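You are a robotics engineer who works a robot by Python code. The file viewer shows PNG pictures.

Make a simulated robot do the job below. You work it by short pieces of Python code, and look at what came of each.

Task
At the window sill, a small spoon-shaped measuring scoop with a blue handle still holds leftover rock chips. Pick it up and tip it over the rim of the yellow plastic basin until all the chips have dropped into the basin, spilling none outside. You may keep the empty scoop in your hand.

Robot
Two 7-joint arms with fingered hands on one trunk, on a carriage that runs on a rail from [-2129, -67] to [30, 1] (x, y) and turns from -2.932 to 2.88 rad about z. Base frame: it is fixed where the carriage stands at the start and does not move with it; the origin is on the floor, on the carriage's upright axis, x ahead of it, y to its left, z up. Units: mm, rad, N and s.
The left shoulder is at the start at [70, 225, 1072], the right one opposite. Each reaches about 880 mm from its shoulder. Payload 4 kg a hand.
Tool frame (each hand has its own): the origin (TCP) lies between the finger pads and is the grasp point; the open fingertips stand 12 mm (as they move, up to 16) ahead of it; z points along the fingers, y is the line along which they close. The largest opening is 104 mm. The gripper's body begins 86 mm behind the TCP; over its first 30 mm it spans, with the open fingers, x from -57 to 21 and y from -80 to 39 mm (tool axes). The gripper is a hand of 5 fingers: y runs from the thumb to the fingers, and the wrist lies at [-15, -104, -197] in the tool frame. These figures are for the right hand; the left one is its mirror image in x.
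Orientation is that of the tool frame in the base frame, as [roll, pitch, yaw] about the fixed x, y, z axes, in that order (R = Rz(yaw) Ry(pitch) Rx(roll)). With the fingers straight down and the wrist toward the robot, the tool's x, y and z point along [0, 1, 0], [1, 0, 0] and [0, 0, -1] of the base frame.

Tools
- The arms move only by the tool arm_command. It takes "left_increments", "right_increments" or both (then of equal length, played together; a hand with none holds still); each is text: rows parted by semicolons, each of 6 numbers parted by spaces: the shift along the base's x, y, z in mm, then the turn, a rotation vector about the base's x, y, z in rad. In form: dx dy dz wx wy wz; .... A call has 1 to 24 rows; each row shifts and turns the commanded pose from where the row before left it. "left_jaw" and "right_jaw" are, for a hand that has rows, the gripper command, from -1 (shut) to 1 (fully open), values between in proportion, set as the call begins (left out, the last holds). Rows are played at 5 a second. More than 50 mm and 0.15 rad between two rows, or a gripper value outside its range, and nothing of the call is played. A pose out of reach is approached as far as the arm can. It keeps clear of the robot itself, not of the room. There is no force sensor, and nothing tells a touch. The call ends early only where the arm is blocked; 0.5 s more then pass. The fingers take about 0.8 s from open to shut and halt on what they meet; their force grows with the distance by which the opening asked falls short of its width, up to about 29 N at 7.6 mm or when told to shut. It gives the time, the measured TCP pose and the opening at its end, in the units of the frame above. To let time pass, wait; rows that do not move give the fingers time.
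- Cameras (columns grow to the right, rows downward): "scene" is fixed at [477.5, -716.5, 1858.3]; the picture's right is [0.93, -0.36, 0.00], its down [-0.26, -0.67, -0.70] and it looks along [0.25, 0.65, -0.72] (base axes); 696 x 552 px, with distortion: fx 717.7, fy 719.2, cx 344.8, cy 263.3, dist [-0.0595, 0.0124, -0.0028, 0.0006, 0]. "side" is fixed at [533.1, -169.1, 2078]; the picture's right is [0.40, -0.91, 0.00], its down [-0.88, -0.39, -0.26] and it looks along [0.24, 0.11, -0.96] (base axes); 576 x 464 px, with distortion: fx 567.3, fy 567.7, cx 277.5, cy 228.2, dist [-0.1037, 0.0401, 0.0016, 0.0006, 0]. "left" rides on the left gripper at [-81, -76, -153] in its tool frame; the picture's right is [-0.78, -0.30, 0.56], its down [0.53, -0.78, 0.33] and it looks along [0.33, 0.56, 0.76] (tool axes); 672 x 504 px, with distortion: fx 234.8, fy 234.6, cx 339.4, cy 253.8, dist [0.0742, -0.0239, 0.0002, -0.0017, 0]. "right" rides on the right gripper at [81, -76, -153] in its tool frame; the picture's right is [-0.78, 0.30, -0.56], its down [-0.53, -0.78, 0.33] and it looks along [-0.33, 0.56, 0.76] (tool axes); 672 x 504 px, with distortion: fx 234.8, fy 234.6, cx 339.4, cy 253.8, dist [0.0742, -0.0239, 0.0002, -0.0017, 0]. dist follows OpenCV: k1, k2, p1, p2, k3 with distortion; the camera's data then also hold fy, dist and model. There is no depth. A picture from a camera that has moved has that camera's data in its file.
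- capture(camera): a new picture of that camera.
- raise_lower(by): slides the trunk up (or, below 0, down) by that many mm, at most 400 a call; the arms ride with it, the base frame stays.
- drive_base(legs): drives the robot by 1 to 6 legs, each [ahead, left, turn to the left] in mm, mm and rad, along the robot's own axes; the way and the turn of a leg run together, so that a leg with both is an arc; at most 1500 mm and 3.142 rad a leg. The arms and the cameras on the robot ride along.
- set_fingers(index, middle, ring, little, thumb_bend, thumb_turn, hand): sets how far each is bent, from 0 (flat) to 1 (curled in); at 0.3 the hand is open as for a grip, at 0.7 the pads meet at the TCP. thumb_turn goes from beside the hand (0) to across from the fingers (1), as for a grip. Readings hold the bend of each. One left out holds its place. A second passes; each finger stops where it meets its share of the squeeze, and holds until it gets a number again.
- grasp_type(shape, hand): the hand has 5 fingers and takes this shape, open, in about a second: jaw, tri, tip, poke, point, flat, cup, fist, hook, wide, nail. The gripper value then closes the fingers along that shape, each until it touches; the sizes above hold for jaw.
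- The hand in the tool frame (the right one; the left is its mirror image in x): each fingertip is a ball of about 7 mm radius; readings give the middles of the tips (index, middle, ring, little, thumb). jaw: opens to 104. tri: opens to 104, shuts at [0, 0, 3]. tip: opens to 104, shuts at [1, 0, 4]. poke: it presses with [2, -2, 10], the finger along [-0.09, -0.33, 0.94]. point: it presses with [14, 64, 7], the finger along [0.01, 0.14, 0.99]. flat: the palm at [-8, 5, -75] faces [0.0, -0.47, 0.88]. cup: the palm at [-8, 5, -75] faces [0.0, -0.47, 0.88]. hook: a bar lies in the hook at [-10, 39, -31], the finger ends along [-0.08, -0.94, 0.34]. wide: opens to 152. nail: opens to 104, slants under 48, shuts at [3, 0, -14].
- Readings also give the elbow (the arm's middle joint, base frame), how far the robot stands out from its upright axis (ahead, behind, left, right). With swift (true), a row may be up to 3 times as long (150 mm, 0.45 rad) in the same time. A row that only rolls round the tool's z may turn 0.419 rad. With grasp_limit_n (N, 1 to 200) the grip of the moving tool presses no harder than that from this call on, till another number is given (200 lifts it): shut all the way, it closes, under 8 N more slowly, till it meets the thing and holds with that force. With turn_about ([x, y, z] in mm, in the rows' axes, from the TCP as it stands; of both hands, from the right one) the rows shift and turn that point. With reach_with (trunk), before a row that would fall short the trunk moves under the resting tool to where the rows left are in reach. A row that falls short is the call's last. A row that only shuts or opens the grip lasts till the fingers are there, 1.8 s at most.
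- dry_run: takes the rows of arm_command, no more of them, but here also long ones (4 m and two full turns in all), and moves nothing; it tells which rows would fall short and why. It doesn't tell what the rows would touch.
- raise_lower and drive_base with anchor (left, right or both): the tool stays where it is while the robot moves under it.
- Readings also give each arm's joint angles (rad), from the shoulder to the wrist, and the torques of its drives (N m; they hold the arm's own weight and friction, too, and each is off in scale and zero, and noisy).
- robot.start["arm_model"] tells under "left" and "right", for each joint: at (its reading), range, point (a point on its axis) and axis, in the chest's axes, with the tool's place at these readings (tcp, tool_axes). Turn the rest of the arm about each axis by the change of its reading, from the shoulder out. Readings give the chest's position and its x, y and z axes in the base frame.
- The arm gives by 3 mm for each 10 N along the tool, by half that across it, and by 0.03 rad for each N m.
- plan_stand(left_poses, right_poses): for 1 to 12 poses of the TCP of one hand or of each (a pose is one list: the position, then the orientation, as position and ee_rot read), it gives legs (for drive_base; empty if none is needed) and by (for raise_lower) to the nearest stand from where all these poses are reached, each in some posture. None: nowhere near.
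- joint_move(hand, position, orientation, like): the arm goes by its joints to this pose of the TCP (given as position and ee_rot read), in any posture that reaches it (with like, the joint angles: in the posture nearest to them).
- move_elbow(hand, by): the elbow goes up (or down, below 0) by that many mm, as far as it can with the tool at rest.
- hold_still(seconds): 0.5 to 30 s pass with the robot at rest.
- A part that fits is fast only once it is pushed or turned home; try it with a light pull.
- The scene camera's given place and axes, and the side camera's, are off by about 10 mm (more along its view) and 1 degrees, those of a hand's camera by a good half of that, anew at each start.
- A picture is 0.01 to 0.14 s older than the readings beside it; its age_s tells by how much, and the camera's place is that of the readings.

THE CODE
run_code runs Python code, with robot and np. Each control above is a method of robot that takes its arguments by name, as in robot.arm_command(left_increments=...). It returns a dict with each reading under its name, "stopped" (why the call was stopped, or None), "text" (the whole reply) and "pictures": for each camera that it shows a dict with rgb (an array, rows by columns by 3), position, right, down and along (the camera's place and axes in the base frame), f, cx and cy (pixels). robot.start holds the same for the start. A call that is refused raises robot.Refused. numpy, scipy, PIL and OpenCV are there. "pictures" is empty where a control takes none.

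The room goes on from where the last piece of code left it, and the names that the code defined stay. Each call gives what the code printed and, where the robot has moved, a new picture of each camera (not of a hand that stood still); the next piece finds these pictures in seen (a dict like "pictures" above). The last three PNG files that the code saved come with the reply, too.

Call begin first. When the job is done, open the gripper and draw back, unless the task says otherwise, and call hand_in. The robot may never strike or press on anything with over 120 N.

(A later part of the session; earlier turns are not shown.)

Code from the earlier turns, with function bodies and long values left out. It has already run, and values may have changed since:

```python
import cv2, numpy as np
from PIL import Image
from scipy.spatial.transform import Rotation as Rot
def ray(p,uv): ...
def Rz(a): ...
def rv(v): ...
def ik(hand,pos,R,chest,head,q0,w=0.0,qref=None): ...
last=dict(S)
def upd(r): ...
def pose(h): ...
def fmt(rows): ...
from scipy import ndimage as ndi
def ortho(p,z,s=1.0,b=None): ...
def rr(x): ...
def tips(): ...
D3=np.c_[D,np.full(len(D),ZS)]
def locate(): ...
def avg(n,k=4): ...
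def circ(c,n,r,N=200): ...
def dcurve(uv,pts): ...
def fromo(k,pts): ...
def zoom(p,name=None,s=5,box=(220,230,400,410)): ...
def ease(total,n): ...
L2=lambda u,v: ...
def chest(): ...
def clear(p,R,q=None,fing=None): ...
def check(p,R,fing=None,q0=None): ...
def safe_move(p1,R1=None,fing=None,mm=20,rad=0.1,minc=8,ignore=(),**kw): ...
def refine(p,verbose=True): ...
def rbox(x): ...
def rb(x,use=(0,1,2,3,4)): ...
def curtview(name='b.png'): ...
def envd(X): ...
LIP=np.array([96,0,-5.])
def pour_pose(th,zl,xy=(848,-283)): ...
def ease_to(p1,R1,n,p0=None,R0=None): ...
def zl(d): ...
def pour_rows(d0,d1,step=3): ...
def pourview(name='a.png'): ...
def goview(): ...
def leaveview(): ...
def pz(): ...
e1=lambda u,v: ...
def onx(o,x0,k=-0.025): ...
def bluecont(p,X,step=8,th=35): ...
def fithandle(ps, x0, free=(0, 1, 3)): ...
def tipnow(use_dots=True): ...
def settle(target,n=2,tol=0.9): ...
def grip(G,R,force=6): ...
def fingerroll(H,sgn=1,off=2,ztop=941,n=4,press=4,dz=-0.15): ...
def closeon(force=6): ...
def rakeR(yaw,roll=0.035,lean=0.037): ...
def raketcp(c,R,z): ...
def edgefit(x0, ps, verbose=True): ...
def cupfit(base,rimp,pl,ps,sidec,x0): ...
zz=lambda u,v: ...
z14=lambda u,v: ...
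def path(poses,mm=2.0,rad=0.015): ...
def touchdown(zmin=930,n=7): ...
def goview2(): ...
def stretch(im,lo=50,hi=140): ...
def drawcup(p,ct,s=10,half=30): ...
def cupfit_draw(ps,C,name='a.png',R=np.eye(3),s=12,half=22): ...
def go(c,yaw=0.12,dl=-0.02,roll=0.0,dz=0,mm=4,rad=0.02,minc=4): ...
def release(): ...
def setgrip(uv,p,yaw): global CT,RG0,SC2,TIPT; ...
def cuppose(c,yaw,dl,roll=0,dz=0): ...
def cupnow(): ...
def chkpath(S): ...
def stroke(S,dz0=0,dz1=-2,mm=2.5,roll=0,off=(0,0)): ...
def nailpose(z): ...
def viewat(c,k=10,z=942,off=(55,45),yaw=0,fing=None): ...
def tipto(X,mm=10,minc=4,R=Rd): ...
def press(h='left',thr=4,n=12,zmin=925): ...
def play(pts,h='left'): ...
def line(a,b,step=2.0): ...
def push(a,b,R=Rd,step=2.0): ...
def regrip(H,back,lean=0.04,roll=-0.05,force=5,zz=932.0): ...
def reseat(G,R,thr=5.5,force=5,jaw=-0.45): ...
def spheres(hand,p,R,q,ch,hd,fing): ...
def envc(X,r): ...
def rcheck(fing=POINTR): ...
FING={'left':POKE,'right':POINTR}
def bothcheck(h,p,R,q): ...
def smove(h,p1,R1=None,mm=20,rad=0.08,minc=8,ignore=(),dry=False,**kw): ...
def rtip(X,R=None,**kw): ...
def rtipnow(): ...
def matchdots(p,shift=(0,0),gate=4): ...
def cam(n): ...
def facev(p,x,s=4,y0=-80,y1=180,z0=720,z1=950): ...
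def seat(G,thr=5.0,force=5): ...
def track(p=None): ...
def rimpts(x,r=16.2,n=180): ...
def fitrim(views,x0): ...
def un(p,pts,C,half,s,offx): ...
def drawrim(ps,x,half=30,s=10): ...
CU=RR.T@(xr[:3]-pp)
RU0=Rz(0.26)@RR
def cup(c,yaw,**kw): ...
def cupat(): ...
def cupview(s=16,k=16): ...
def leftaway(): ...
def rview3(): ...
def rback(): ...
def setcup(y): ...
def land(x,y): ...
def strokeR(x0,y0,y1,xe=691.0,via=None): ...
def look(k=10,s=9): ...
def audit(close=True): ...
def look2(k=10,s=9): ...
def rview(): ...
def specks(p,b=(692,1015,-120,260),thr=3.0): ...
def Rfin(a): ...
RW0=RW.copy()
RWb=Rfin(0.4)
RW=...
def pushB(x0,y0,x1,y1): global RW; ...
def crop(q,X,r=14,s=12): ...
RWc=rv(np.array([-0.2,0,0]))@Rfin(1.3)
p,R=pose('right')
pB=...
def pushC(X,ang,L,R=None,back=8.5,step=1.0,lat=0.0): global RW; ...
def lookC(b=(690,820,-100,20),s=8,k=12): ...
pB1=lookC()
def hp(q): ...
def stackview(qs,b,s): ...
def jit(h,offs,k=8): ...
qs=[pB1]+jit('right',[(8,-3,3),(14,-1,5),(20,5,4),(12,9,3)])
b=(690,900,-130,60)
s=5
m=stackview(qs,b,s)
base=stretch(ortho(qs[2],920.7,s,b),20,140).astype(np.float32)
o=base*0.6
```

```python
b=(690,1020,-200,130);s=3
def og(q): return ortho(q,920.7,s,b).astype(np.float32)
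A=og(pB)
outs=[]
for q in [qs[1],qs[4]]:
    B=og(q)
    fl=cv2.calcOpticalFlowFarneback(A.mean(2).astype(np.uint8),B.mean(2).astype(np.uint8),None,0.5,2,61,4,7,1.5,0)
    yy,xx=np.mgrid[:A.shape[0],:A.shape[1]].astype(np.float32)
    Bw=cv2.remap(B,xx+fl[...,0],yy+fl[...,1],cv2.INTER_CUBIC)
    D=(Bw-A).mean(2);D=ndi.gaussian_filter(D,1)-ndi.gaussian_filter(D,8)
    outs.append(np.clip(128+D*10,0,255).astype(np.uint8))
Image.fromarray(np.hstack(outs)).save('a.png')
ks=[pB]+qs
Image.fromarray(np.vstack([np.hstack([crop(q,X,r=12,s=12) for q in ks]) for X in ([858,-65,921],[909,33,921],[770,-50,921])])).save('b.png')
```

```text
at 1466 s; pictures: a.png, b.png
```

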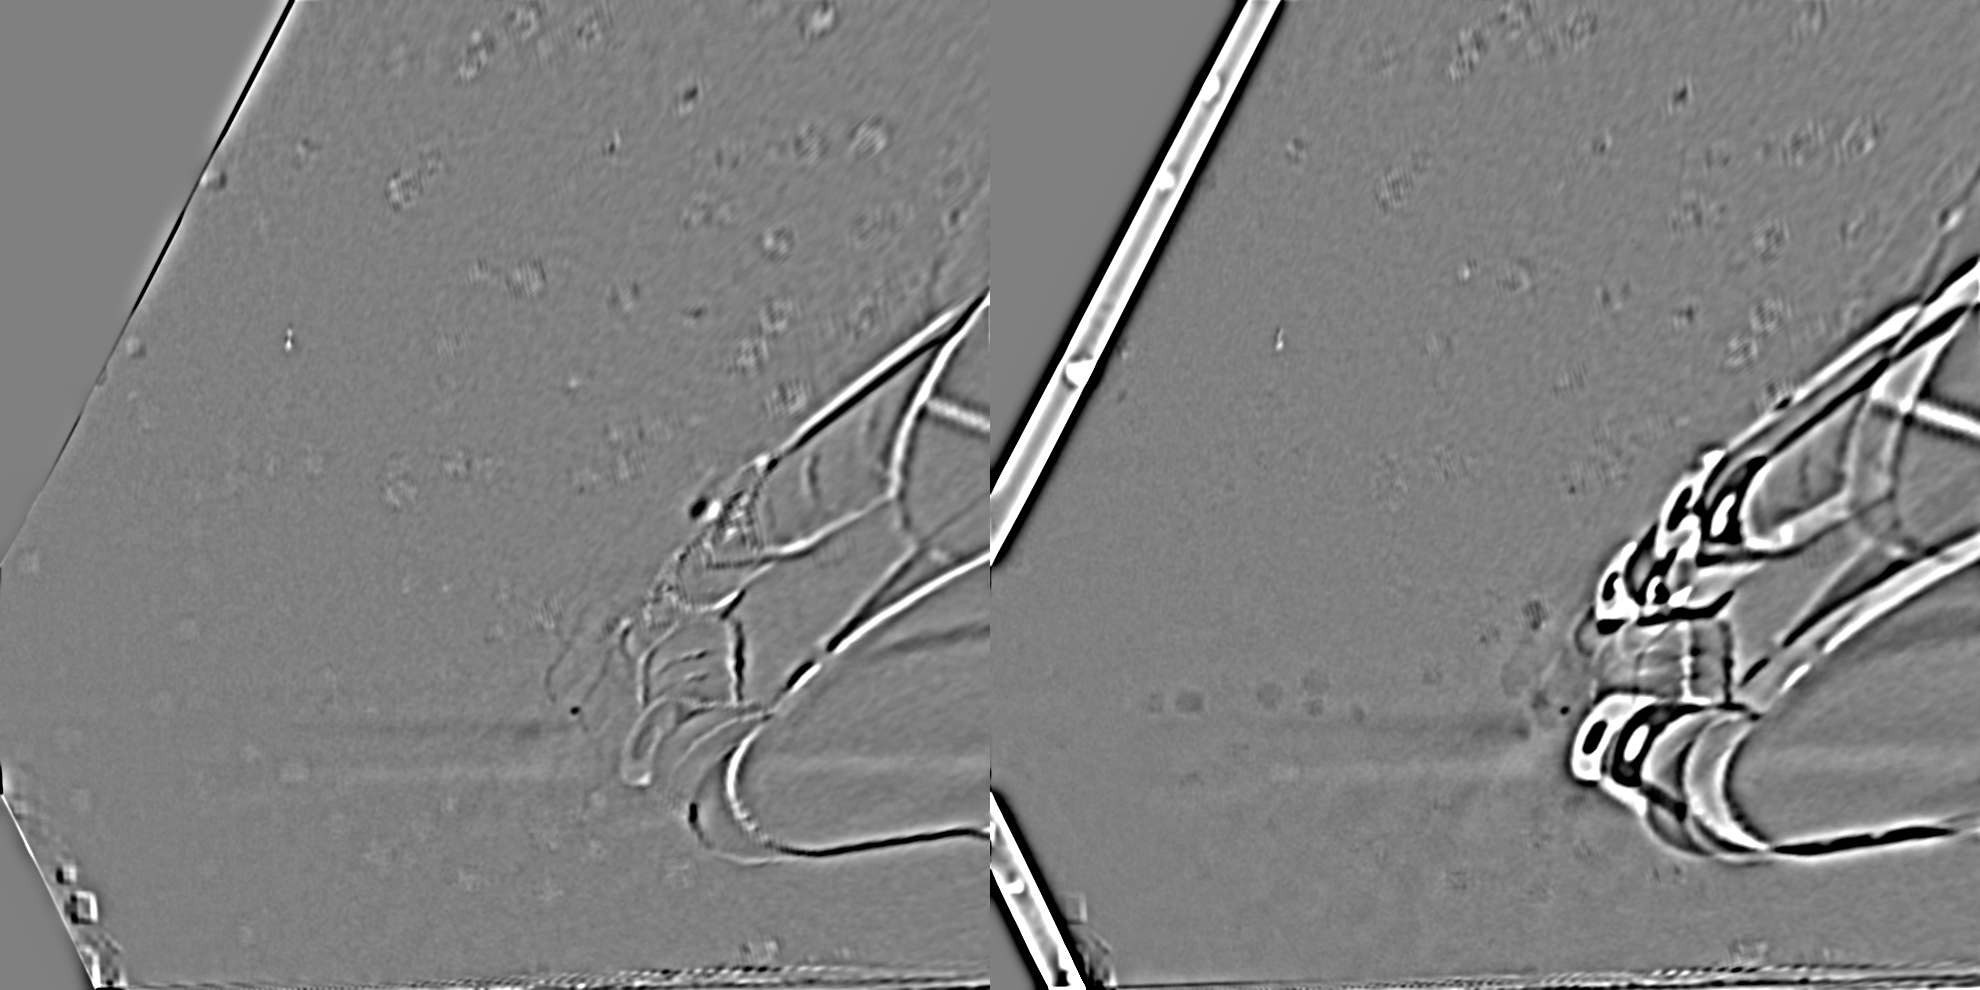

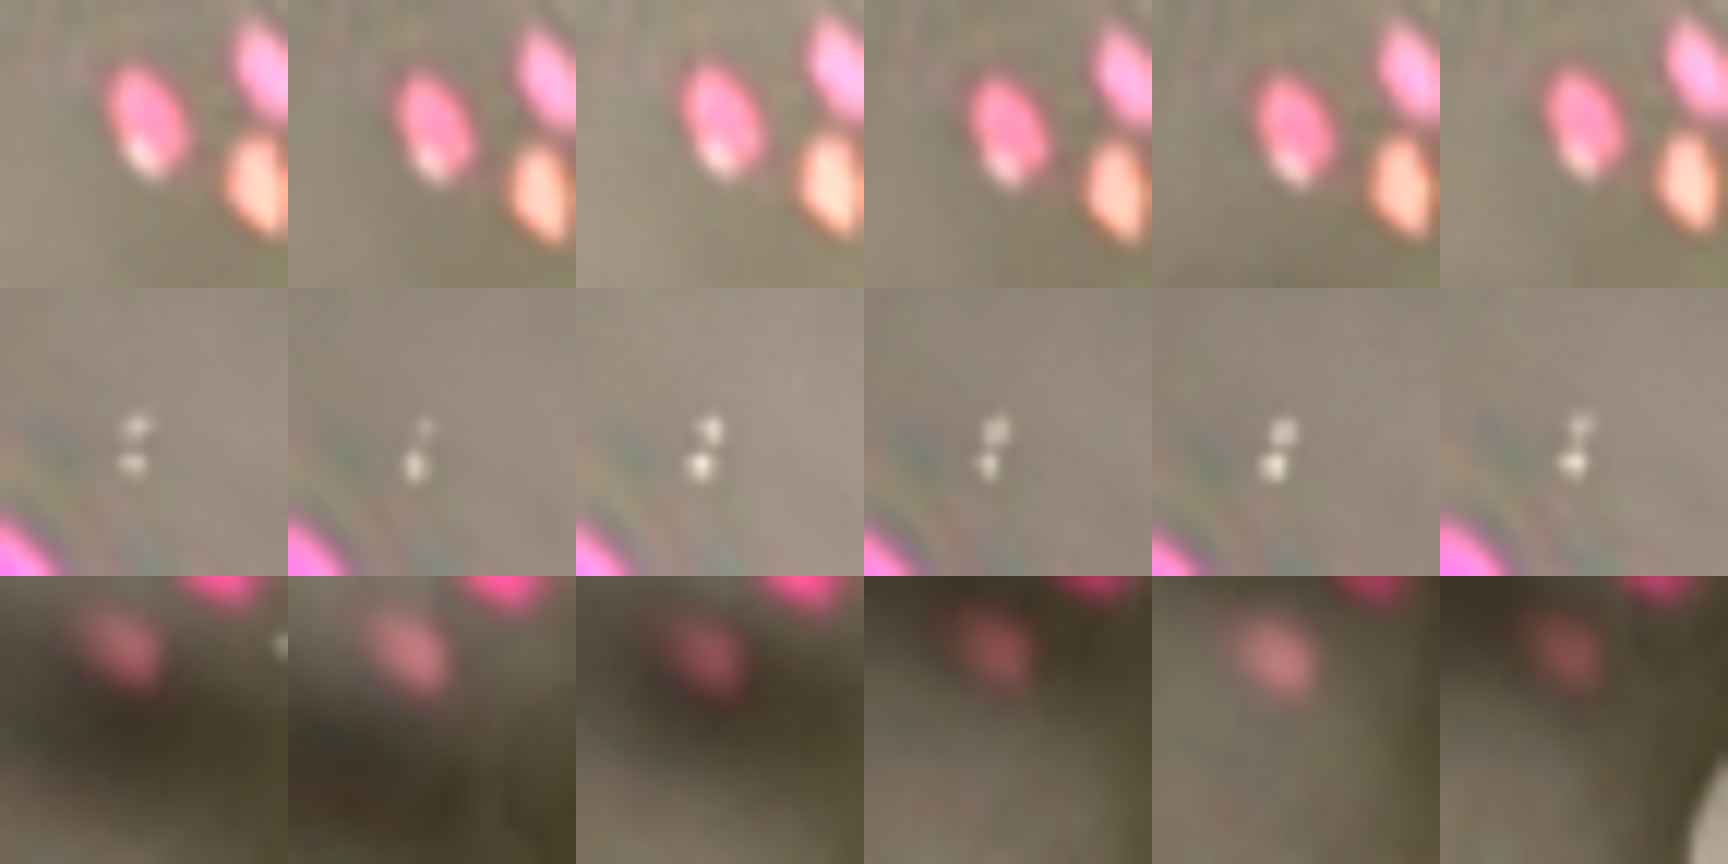

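```python
def sharp(q,b=(690,1020,-330,260),thr=3.0):
    # specks much sharper than the sill's printed pattern
    g=q['rgb'].astype(np.float32).mean(2)
    a=ndi.gaussian_filter(g,0.6)-ndi.gaussian_filter(g,1.2);c=ndi.gaussian_filter(g,1.5)-ndi.gaussian_filter(g,3)
    m=(np.abs(a)==ndi.maximum_filter(np.abs(a),5))&(np.abs(a)>thr*0.5)&(np.abs(a)>1.5*ndi.maximum_filter(np.abs(c),3))&(ndi.median_filter(g,7)<135);out=[]
    for v,u in zip(*np.nonzero(m)):
        o,dr=ray(q,(float(u),float(v)))
        if dr[2]>-0.05: continue
        X=o+dr*(920.8-o[2])/dr[2]
        if b[0]<X[0]<b[1] and b[2]<X[1]<b[3]: out.append((round(X[0],1),round(X[1],1),round(float(a[v,u]),1),int(u),int(v)))
    return out
print(sharp(pB))
for X,R in [([800,0,950],RWc),([830,10,950],RWc),([850,-20,950],RWc),([830,20,945],rv(np.array([-0.4,0,0]))@Rfin(1.3))]:
    rtip(X,R,dry=True)
print(pB['position'])
```

```text
[(np.float64(869.6), np.float64(80.3), 1.6, 209, 41), (np.float64(858.6), np.float64(75.6), 1.5, 210, 56), (np.float64(909.2), np.float64(34.1), 8.2, 278, 64), (np.float64(906.2), np.float64(33.2), 7.6, 278, 67), (np.float64(972.6), np.float64(-73.7), 11.9, 363, 108), (np.float64(986.5), np.float64(-98.6), 15.8, 376, 115), (np.float64(861.4), np.float64(13.6), 1.5, 283, 118), (np.float64(967.7), np.float64(-112.3), 11.6, 380, 132), (np.float64(970.1), np.float64(-128.8), 6.5, 387, 139), (np.float64(932.5), np.float64(-118.0), 8.8, 379, 154), (np.float64(915.5), np.float64(-102.2), 12.8, 370, 156), (np.float64(970.5), np.float64(-187.0), 3.0, 408, 164), (np.float64(947.4), np.float64(-168.0), 6.9, 400, 168), (np.float64(959.5), np.float64(-186.0), 7.6, 407, 169), (np.float64(947.3), np.float64(-188.2), 9.8, 407, 176), (np.float64(880.0), np.float64(-102.6), 3.2, 366, 178), (np.float64(923.8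), np.float64(-161.8), 5.7, 396, 178), (np.float64(927.6), np.float64(-174.6), 5.7, 401, 181), (np.float64(879.0), np.float64(-160.5), 1.5, 392, 203), (np.float64(860.2), np.float64(-140.9), 2.3, 382, 207), (np.float64(823.7), np.float64(-92.7), 19.0, 353, 212), (np.float64(855.0), np.float64(-170.3), 3.4, 394, 221), (np.float64(801.9), np.float64(-86.7), 2.3, 346, 226), (np.float64(846.3), np.float64(-172.0), 2.5, 394, 227), (np.float64(783.3), np.float64(-60.9), 7.0, 325, 230), (np.float64(811.0), np.float64(-113.7), 3.7, 363, 230), (np.float64(746.1), np.float64(-0.8), 1.6, 258, 236), (np.float64(780.8), np.float64(-124.7), 6.8, 365, 257), (np.float64(830.2), np.float64(-291.7), 5.0, 434, 269), (np.float64(733.8), np.float64(-43.4), 1.7, 298, 270), (np.float64(715.5), np.float64(-19.4), 1.7, 267, 281), (np.float64(691.2), np.float64(-9.1), -6.8, 243, 309), (np.float64(693.0), np.float64(-25.8), 7.1, 265, 312), (np.float64(694.4), np.float64(-41.4), 4.2, 283, 315), (np.float64(730.7), np.float64(-236.2), 2.4, 412, 323), (np.float64(695.8), np.float64(-81.8), 12.6, 321, 324), (np.float64(690.6), np.float64(-60.7), 12.5, 301, 325), (np.float64(691.4), np.float64(-64.8), 10.9, 305, 325), (np.float64(696.0), np.float64(-86.7), 18.9, 325, 325), (np.float64(691.1), np.float64(-71.5), 10.5, 311, 327), (np.float64(696.7), np.float64(-117.8), 19.0, 348, 331), (np.float64(696.9), np.float64(-123.7), 18.2, 352, 332), (np.float64(702.1), np.float64(-150.1), 6.4, 369, 332), (np.float64(696.8), np.float64(-128.4), 14.5, 355, 333), (np.float64(692.5), np.float64(-120.4), 10.9, 349, 336), (np.float64(692.6), np.float64(-126.4), 8.3, 353, 337), (np.float64(697.7), np.float64(-154.6), 7.4, 371, 337), (np.float64(698.0), np.float64(-161.7), 7.6, 375, 338), (np.float64(693.4), np.float64(-142.0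), 11.5, 363, 339), (np.float64(693.6), np.float64(-148.6), 8.1, 367, 340), (np.float64(694.2), np.float64(-164.3), 6.0, 376, 342), (np.float64(702.4), np.float64(-316.4), 3.7, 439, 355), (np.float64(694.4), np.float64(-307.2), 22.3, 436, 360)]
{'sill': 18, 'wall': 221, 'curt': 113, 'basin': 57, 'cyl': 186, 'reg': 201, 'LR': 89} 0.0 [ 1.66 -0.27 -1.47  0.55  0.98 -1.5   0.86]
{'sill': 18, 'wall': 190, 'curt': 83, 'basin': 53, 'cyl': 194, 'reg': 207, 'LR': 107} 15.1 [ 1.69 -0.38 -1.57  0.31  1.09 -1.37  0.76]
{'sill': 18, 'wall': 172, 'curt': 84, 'basin': 44, 'cyl': 192, 'reg': 206, 'LR': 125} 18.2 [ 1.68 -0.38 -1.57  0.2   1.1  -1.31  0.67]
{'sill': 15, 'wall': 190, 'curt': 65, 'basin': 56, 'cyl': 199, 'reg': 212, 'LR': 85} 36.8 [ 1.66 -0.38 -1.57  0.43  0.91 -1.47  0.8 ]
[ 676.2336   59.7794 1093.791 ]
at 1466 s; pictures: none, as the robot has not moved
```

```python
rtip([790,-10,945],RWc,mm=10,minc=12)
q1=jit('right',[(0,0,0),(-2,1,1),(-4,-1,0)],k=10)
rtip([735,-40,945],RWc,mm=10,minc=12)
q2=jit('right',[(0,0,0),(-2,1,1),(-4,-1,0)],k=10)
b=(700,1020,-220,40);s=3.6
Image.fromarray(np.hstack([stretch(np.mean([ortho(q,920.7,s,b) for q in qq],0).astype(np.uint8),20,140) for qq in (q1,q2)])).save('a.png')
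```

```text
x must consist of vectors of length 990 but has shape (71, 2)
x must consist of vectors of length 990 but has shape (75, 2)
x must consist of vectors of length 990 but has shape (77, 2)
x must consist of vectors of length 990 but has shape (72, 2)
x must consist of vectors of length 990 but has shape (72, 2)
x must consist of vectors of length 990 but has shape (72, 2)
at 1472 s; pictures: scene, right, side, a.png
```

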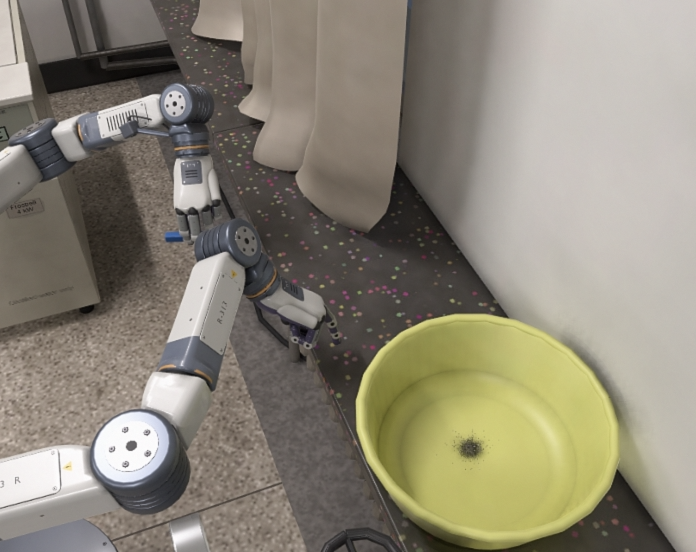

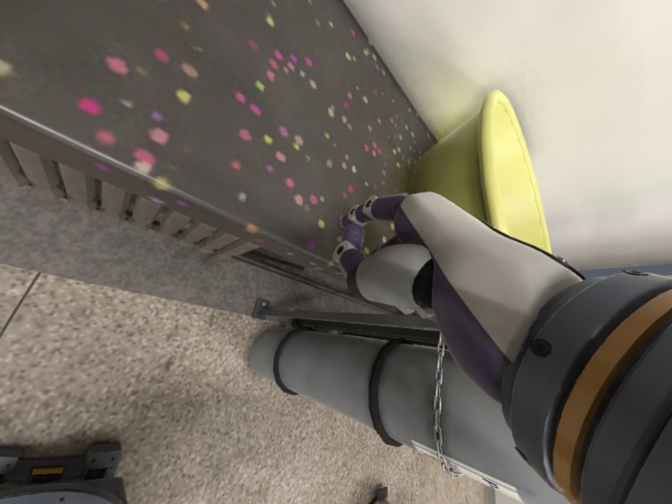

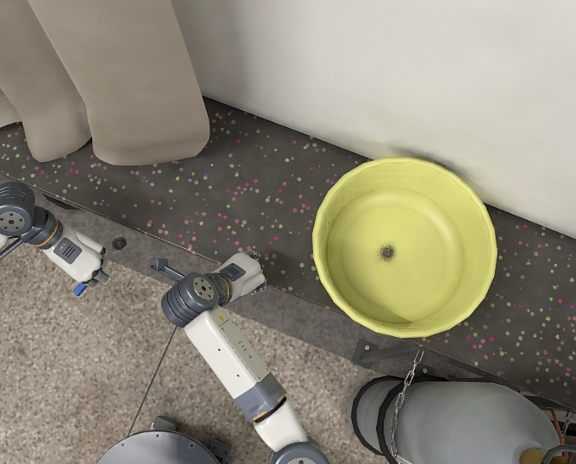

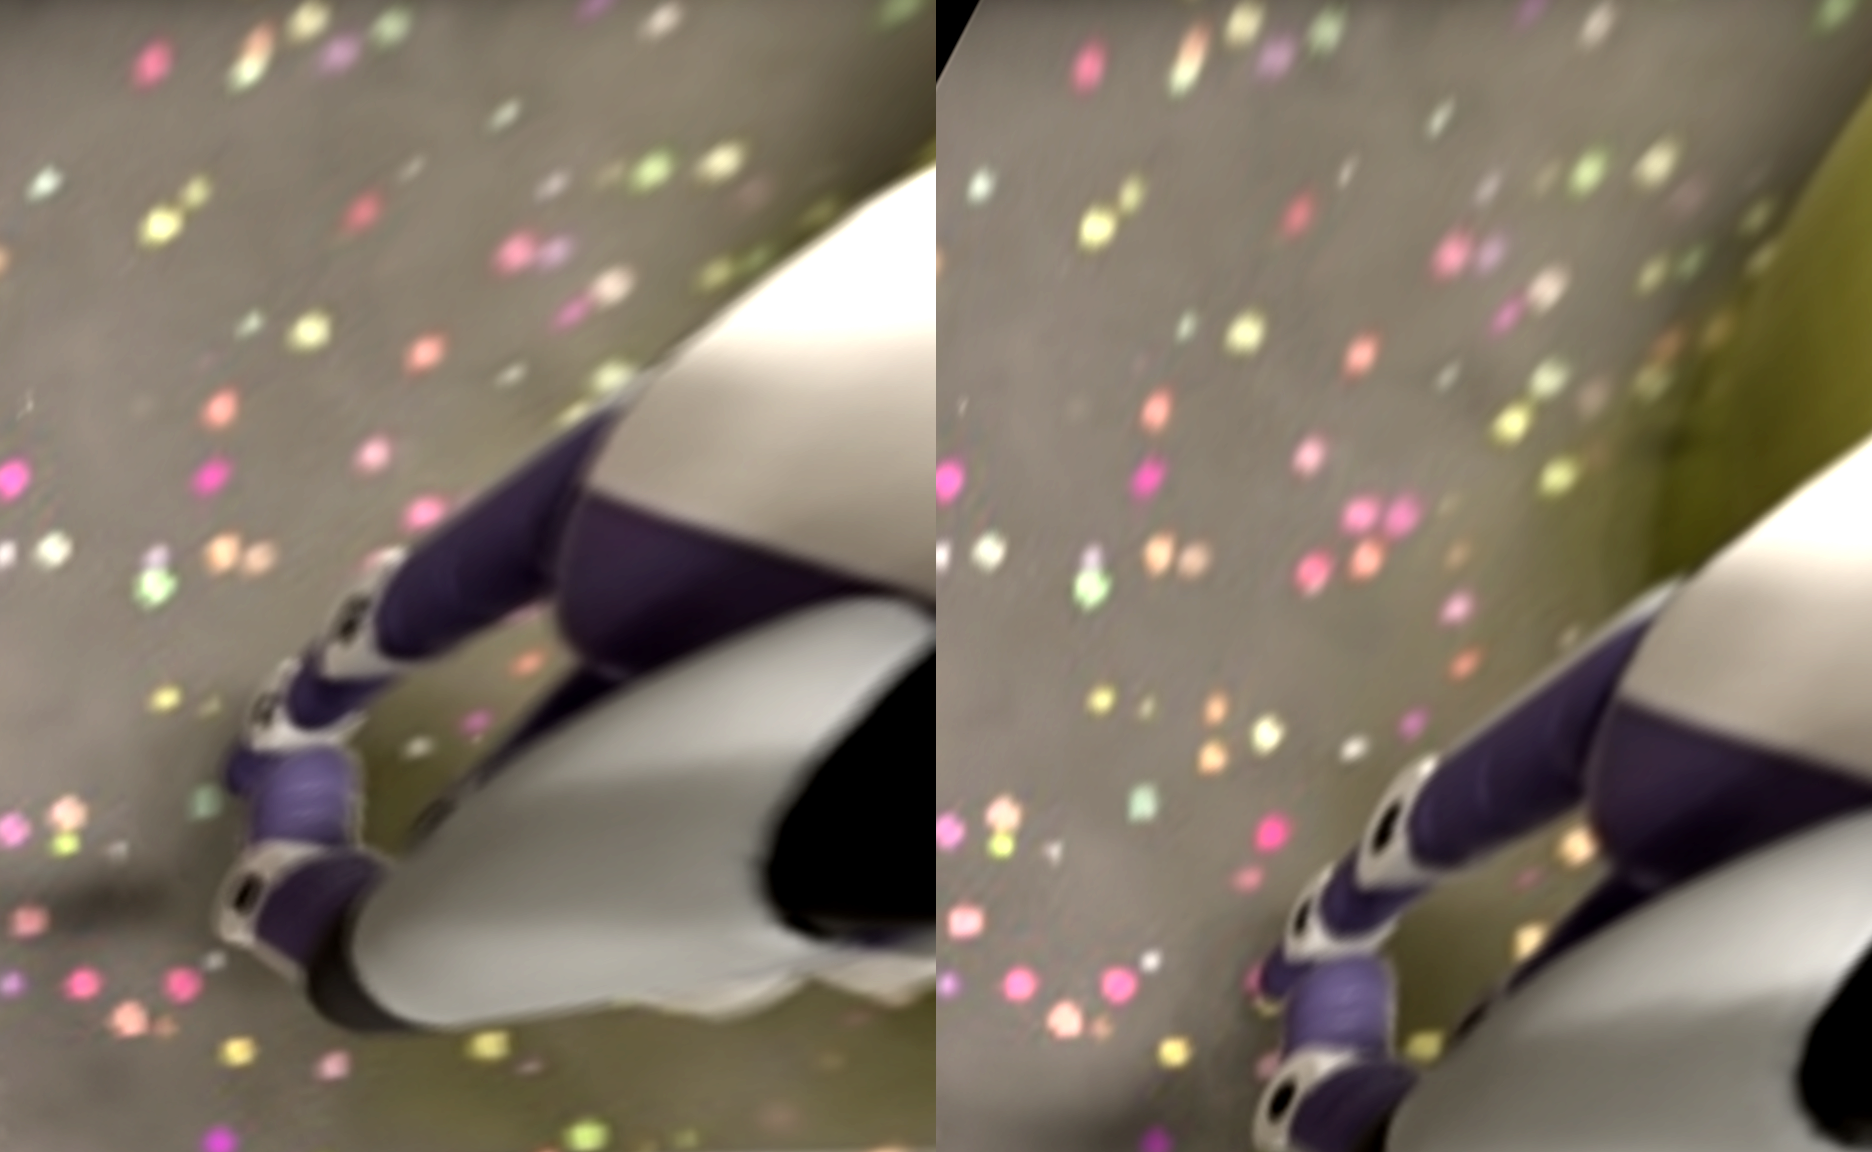

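```python
D=D3[:,:2].copy();RW=RW0
rtip([730,0,965],RWb,mm=10,rad=0.07,minc=12)
rtip([700,0,970],RW,mm=10,rad=0.07,minc=12)
rtip([660,-10,975],RW,mm=12,minc=12)
for X in [(590,-120,965),(540,-150,950),(490,-180,935),(440,-215,925),(396,-255,926)]:
    smove('right',X,RW,dry=True);smove('right',X,RW,mm=12,minc=12);print(last['stopped'],last['right_elbow'] if 'right_elbow' in last else '')
track();print(last['text'])
```

```text
{'sill': 59, 'wall': 329, 'curt': 280, 'basin': 66, 'cyl': 51, 'reg': 122, 'LR': 224} 0.0 [ 1.38  0.54 -1.07  1.51  1.63 -1.41 -0.24]
None [357.2, -420.0, 1049.2]
{'sill': 94, 'wall': 383, 'curt': 347, 'basin': 80, 'cyl': 53, 'reg': 119, 'LR': 255} 0.0 [ 1.32  0.71 -1.06  1.73  1.66 -1.38 -0.19]
None [319.6, -460.9, 1035.2]
{'sill': 120, 'wall': 433, 'curt': 406, 'basin': 108, 'cyl': 61, 'reg': 117, 'LR': 286} 0.0 [ 1.24  0.87 -1.02  1.93  1.68 -1.35 -0.17]
None [273.8, -499.4, 1033.6]
{'sill': 159, 'wall': 485, 'curt': 466, 'basin': 149, 'cyl': 73, 'reg': 112, 'LR': 326} 0.0 [ 1.2   1.08 -1.01  2.09  1.76 -1.3  -0.2 ]
None [215.8, -535.8, 1035.7]
{'sill': 203, 'wall': 538, 'curt': 533, 'basin': 195, 'cyl': 76, 'reg': 89, 'LR': 378} 0.0 [ 1.13  1.29 -0.96  2.2   1.86 -1.26 -0.3 ]
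None [151.0, -559.6, 1053.4]
t 1485.9 z 984.1 w 11.3 blue [ 375.9  281.3 1794.6  400.9  268.5  539.1] [ 11.4  13.  -13.3]
clock: 1485.9
left_position: [562.3, 239.9, 984.1]
left_ee_rot: [3.116, -0.031, -0.226]
left_grip_width: 11.3
left_shape: tri
left_bend: [0.65, 0.66, 1.0, 1.0, 0.66, 1.0]
left_fingertips: [[-8.7, 11.4, 3.6], [9.5, 13.0, 3.7], [24.7, -4.9, -63.9], [36.1, -4.6, -69.1], [-0.8, -13.3, 2.9]]
left_joint angles: [1.285, 1.011, -0.885, 1.545, 2.025, -1.705, -1.082]
left_joint torques: [15.21, 2.01, 7.3, 1.98, 0.56, 0.51, 0.28]
left_elbow: [334.1, 476.6, 1047.6]
right_position: [395.1, -255.9, 925.9]
right_ee_rot: [-3.092, -0.104, 2.669]
right_grip_width: 95.8
right_shape: point
right_bend: [0.29, 1.0, 1.0, 1.0, 0.98, 0.88]
right_fingertips: [[14.1, 62.8, 0.5], [-10.7, -6.2, -57.8], [-25.3, -10.2, -62.6], [-37.2, -10.0, -67.0], [17.2, 29.7, -26.0]]
right_joint angles: [1.122, 1.29, -0.941, 2.201, 1.862, -1.262, -0.298]
right_joint torques: [11.7, 2.57, 9.84, -0.75, 0.18, 0.63, 0.15]
right_elbow: [151.0, -559.6, 1053.4]
right joints allow a turn about the tool's z of: [3.142, -2.967]
trunk travel left (down, up): [-587.0, 353.0]
robot x, y, heading: [24.8, 1.7, -0.097]
stands out: [585.0, 2375.0, 580.0, 621.0]
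chest position: [28.2, 1.1, 1090.6]
chest axes: [[0.9953, -0.0972, 0.0002], [0.0972, 0.9953, 0.0002], [-0.0002, -0.0002, 1.0]]
at 1486 s; pictures: scene, right, side
```

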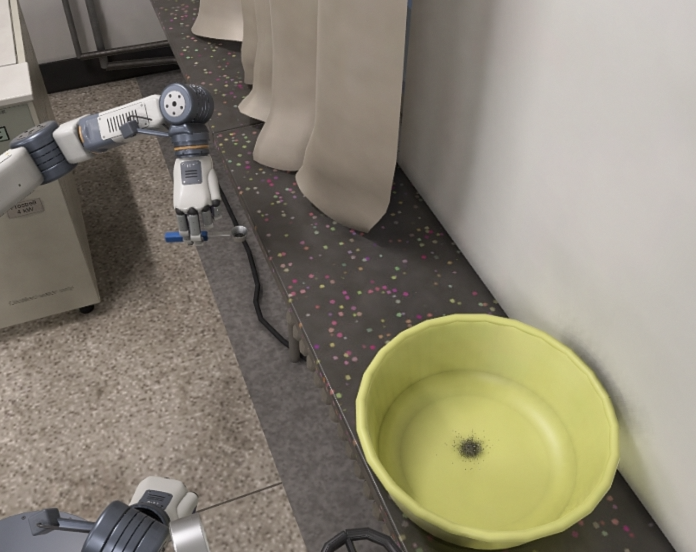

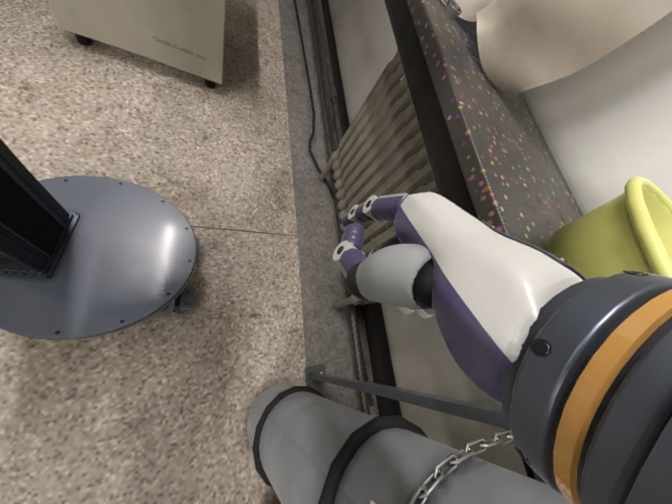

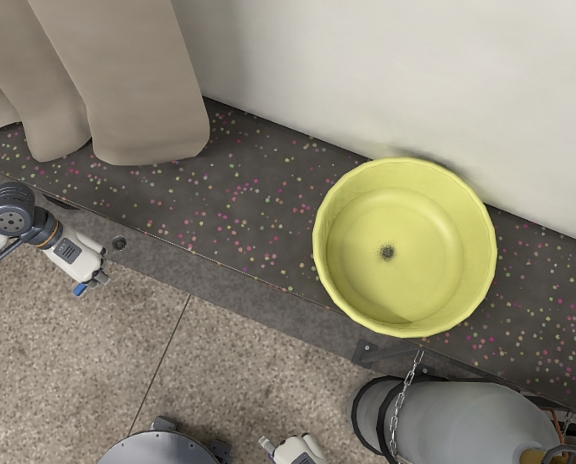

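```python
print(LIP,RU0,CU)
pp,Rp=pour_pose(0,1088);print(pp,Rp.round(2))
print(Rot.from_matrix(Rp@RU0.T).as_rotvec())
ch,hd=chest();q=np.array(last['left_joint angles']);p,R=pose('left')
for h_ in np.linspace(hd,-0.951,7):
    q,e=ik('left',p,R,ch,h_,q);X,r,pts=spheres('left',p,R,q,ch,h_,FING['left']);print(round(h_,2),round(e,1),q.round(2),envc(X,r))
```

```text
[96.  0. -5.] [[-0.0002  0.9997  0.0246]
 [ 0.9996 -0.0005  0.029 ]
 [ 0.029   0.0246 -0.9993]] [78.6818  2.0621  0.8668]
[ 828.9277 -377.0864 1083.    ] [[ 0.2   0.98  0.  ]
 [ 0.98 -0.2  -0.  ]
 [ 0.    0.   -1.  ]]
[-0.0264  0.0274 -0.1998]
-0.1 0.0 [ 1.28  1.01 -0.88  1.55  2.02 -1.7  -1.08] {'sill': 128, 'wall': 360, 'curt': 118, 'basin': 372, 'cyl': 609, 'reg': 661}
-0.24 0.0 [ 1.21  1.27 -0.85  1.66  2.11 -1.64 -1.1 ] {'sill': 128, 'wall': 360, 'curt': 118, 'basin': 372, 'cyl': 609, 'reg': 661}
-0.38 0.0 [ 1.16  1.57 -0.9   1.74  2.23 -1.56 -1.17] {'sill': 128, 'wall': 360, 'curt': 118, 'basin': 372, 'cyl': 609, 'reg': 661}
-0.52 0.0 [ 1.19  1.85 -1.02  1.79  2.34 -1.49 -1.27] {'sill': 128, 'wall': 360, 'curt': 118, 'basin': 372, 'cyl': 609, 'reg': 661}
-0.67 0.0 [ 1.25  2.09 -1.16  1.82  2.4  -1.49 -1.37] {'sill': 128, 'wall': 360, 'curt': 118, 'basin': 372, 'cyl': 609, 'reg': 661}
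-0.81 0.0 [ 1.32  2.3  -1.26  1.82  2.43 -1.53 -1.44] {'sill': 128, 'wall': 360, 'curt': 118, 'basin': 372, 'cyl': 609, 'reg': 639}
-0.95 0.0 [ 1.37  2.5  -1.32  1.78  2.42 -1.59 -1.5 ] {'sill': 128, 'wall': 360, 'curt': 118, 'basin': 372, 'cyl': 609, 'reg': 610}
at 1486 s; pictures: none, as the robot has not moved
```

```python
cup([650,110,990],-1.5,mm=10,rad=0.04)
upd(robot.drive_base(legs=[[0,0,-0.43]],anchor='left'));print(last['stopped'],last['robot x, y, heading'],last['left_elbow'],last['right_elbow'],pose('left')[0],pose('left')[1][2].round(3))
track()
cup([650,90,990],-1.2,mm=10,rad=0.04)
upd(robot.drive_base(legs=[[0,0,-0.951-last['robot x, y, heading'][2]]],anchor='left'));print(last['stopped'],last['robot x, y, heading'],last['left_elbow'],last['right_elbow'],pose('left')[0],pose('left')[1][2].round(3))
track();print(last['left_joint angles'],chest())
```

```text
None [28.6, -1.8, -0.524] [369.3, 452.6, 1107.5] [-91.5, -560.9, 1054.2] [569.5 110.3 988. ] [ 0.025  0.026 -0.999]
t 1493.1 z 988.0 w 9.6 blue [ 377.7  280.1 1796.1  401.   267.7  574.1] [ 12.5  14.  -12. ]
None [25.7, 2.5, -0.946] [317.0, 401.1, 1163.5] [-311.8, -459.3, 1055.4] [576.2  66.1 989.1] [ 0.028  0.028 -0.999]
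t 1499.0 z 989.1 w 10.1 blue [ 378.6  279.8 1740.   400.7  268.   565.5] [ 12.5  12.9 -12.9]
[1.295, 2.382, -1.154, 2.25, 2.089, -0.977, -0.412] (array([  28.2,    0.8, 1092. ]), -0.946)
at 1499 s; pictures: scene, right, left, side
```

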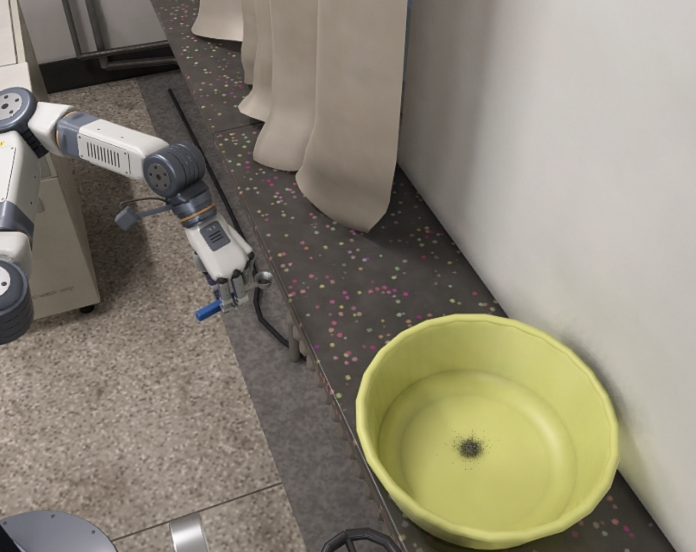

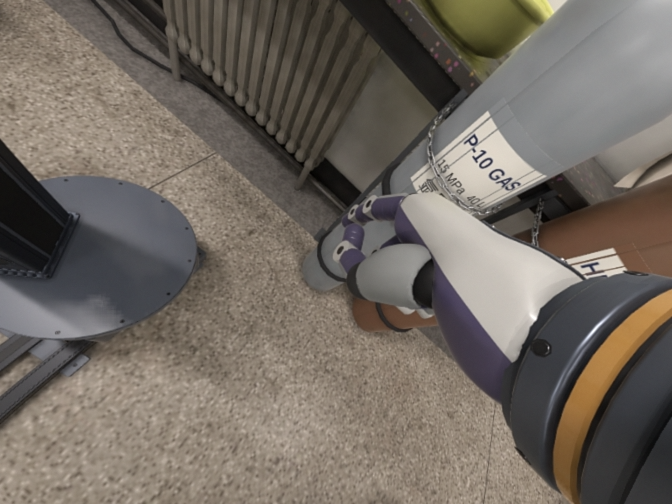

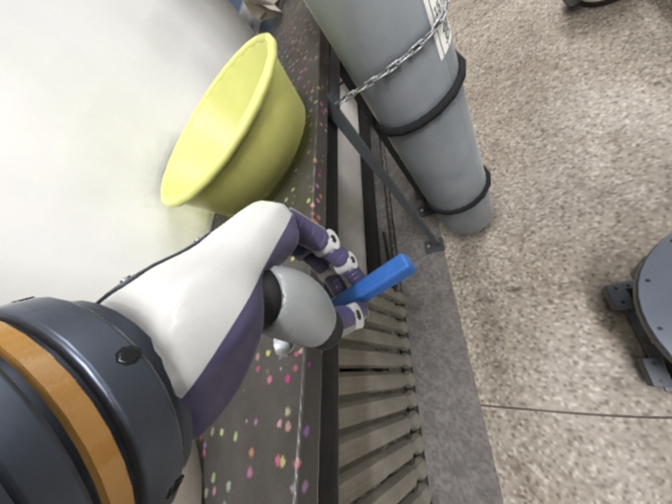

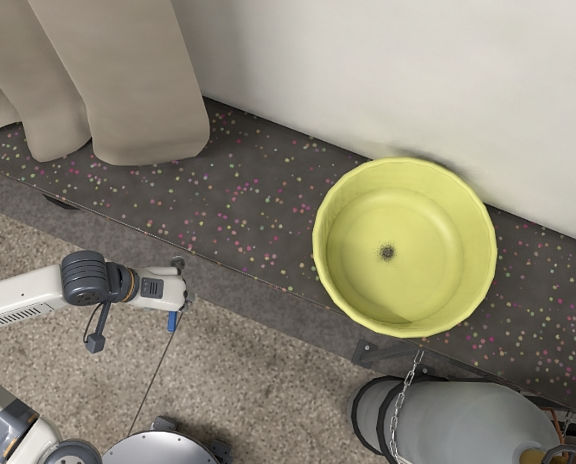

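```python
print(pose('right')[0])
upd(robot.raise_lower(by=112));print(last['stopped'],chest(),pose('left')[0]);track()
ch,hd=chest();q=np.array(last['left_joint angles'])
way=[([720,-20,1092],-0.85),([800,-170,1092],-0.45),([845,-296,1088],-0.2)]
for c,yw in way:
    R=Rz(yw)@RU0;p=np.array(c,float)-R@CU;q,e=ik('left',p,R,ch,hd,q);print(c,round(e,1),q.round(2),bothcheck('left',p,R,q))
for d in [0,25,50,75,90,100,110,120,130]:
    p,R=pour_pose(np.radians(d),zl(d));q,e=ik('left',p,R,ch,hd,q);print(d,p.round(),round(e,1),q.round(2),bothcheck('left',p,R,q))
```

```text
[  79.6 -444.3  925.6]
None (array([  28.9,    1.9, 1200.4]), -0.946) [ 576.1   66.8 1101. ]
t 1501.0 z 1101.0 w 10.1 blue [ 378.6  279.9 1758.9  400.8  268.1  573.2] [ 12.5  12.9 -12.9]
[720, -20, 1092] 0.0 [ 1.23  1.8  -1.01  2.12  1.43 -1.14  0.49] {'sill': 159, 'wall': 309, 'curt': 213, 'basin': 97, 'cyl': 310, 'reg': 332, 'LR': 530}
[800, -170, 1092] 0.0 [ 1.45  1.1  -1.14  1.55  0.97 -1.48  0.85] {'sill': 157, 'wall': 218, 'curt': 175, 'basin': 58, 'cyl': 121, 'reg': 188, 'LR': 521}
[845, -296, 1088] 0.0 [ 1.6   0.54 -1.25  0.69  0.8  -1.38  0.86] {'sill': 153, 'wall': 167, 'curt': 306, 'basin': 45, 'cyl': 38, 'reg': 172, 'LR': 453}
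0 [ 829. -377. 1083.] 0.0 [ 1.6   0.52 -1.24  0.63  0.82 -1.35  0.84] {'sill': 150, 'wall': 163, 'curt': 313, 'basin': 40, 'cyl': 43, 'reg': 179, 'LR': 451}
25 [ 835. -371. 1081.] 0.0 [ 1.45  0.75 -1.05  0.9   1.   -1.18  1.02] {'sill': 144, 'wall': 149, 'curt': 246, 'basin': 61, 'cyl': 113, 'reg': 230, 'LR': 478}
50 [ 845. -349. 1115.] 0.0 [ 1.28  0.94 -0.86  1.07  1.23 -0.94  1.13] {'sill': 175, 'wall': 137, 'curt': 201, 'basin': 116, 'cyl': 188, 'reg': 300, 'LR': 500}
75 [ 856. -315. 1135.] 0.0 [ 0.98  1.06 -0.63  1.18  1.56 -0.6   1.11] {'sill': 159, 'wall': 125, 'curt': 173, 'basin': 86, 'cyl': 224, 'reg': 363, 'LR': 516}
90 [ 861. -291. 1140.] 0.0 [ 0.72  1.03 -0.36  1.2   1.82 -0.45  0.92] {'sill': 136, 'wall': 120, 'curt': 161, 'basin': 49, 'cyl': 244, 'reg': 380, 'LR': 516}
100 [ 864. -274. 1152.] 0.0 [ 0.6   0.95 -0.15  1.21  1.96 -0.43  0.78] {'sill': 114, 'wall': 117, 'curt': 151, 'basin': 35, 'cyl': 258, 'reg': 387, 'LR': 511}
110 [ 866. -258. 1174.] 0.0 [ 0.54  0.86  0.02  1.23  2.05 -0.42  0.69] {'sill': 99, 'wall': 116, 'curt': 146, 'basin': 32, 'cyl': 271, 'reg': 392, 'LR': 503}
120 [ 868. -242. 1198.] 0.0 [ 0.53  0.76  0.16  1.24  2.11 -0.42  0.62] {'sill': 87, 'wall': 116, 'curt': 148, 'basin': 31, 'cyl': 283, 'reg': 396, 'LR': 493}
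130 [ 869. -228. 1228.] 0.0 [ 0.56  0.66  0.26  1.26  2.17 -0.41  0.58] {'sill': 84, 'wall': 116, 'curt': 143, 'basin': 29, 'cyl': 295, 'reg': 398, 'LR': 482}
at 1501 s; pictures: scene, right, left, side
```

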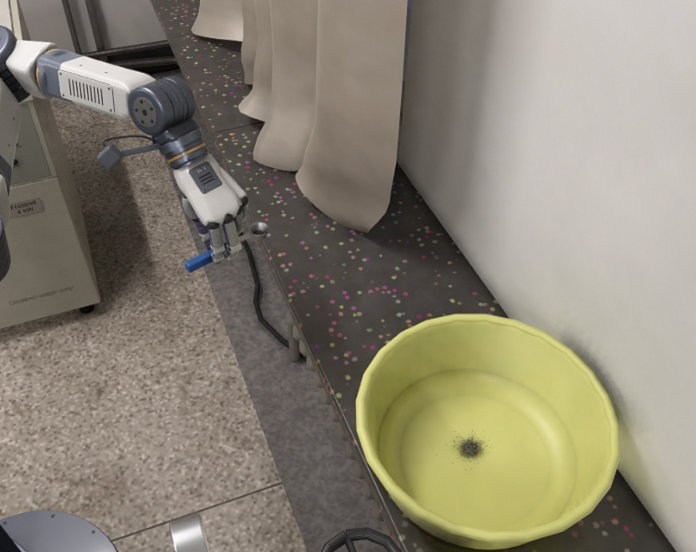

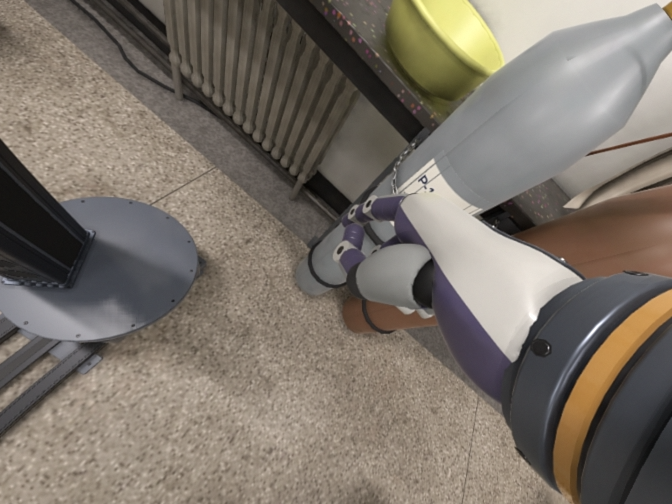

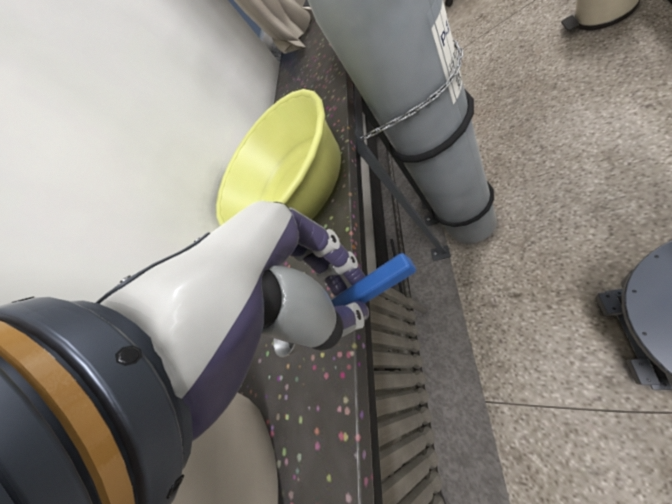

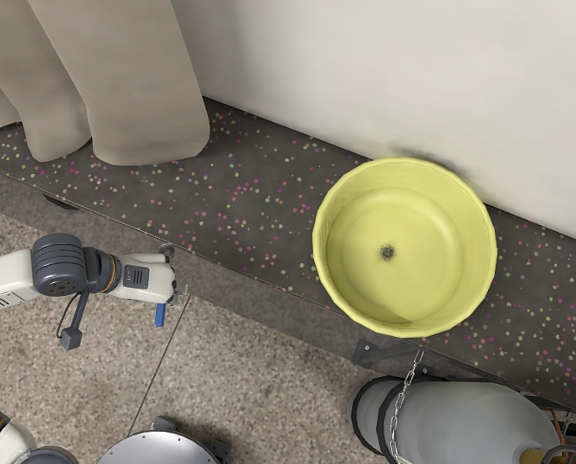

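```python
for c,yw in way[:2]: cup(c,yw,mm=10,rad=0.04,minc=25);print(last['stopped'])
p,R=pour_pose(np.radians(15),1075);smove('left',p,R,mm=10,rad=0.04,minc=25);print(last['stopped'],last['left_joint angles'])
upd(robot.arm_command(left_increments=fmt(pour_rows(15,25,1.5))));print(last['stopped'])
upd(robot.arm_command(left_increments=fmt(pour_rows(25,45,2))));print(last['stopped'])
p,R=pose('left');print('lip',p+R@LIP);pourview()
```

```text
None
None
None [1.382, 0.559, -0.642, 0.805, 0.571, -1.391, 0.82]
None
None
lip [ 847.6366 -281.5894 1044.224 ]
t 1517.3 z 1108.3 w 9.6 blue [ 380.3  278.2 1546.4  400.9  266.8  528.4] [ 13.3  13.4 -12.5]
at 1517 s; pictures: scene, left, side, a.png
```

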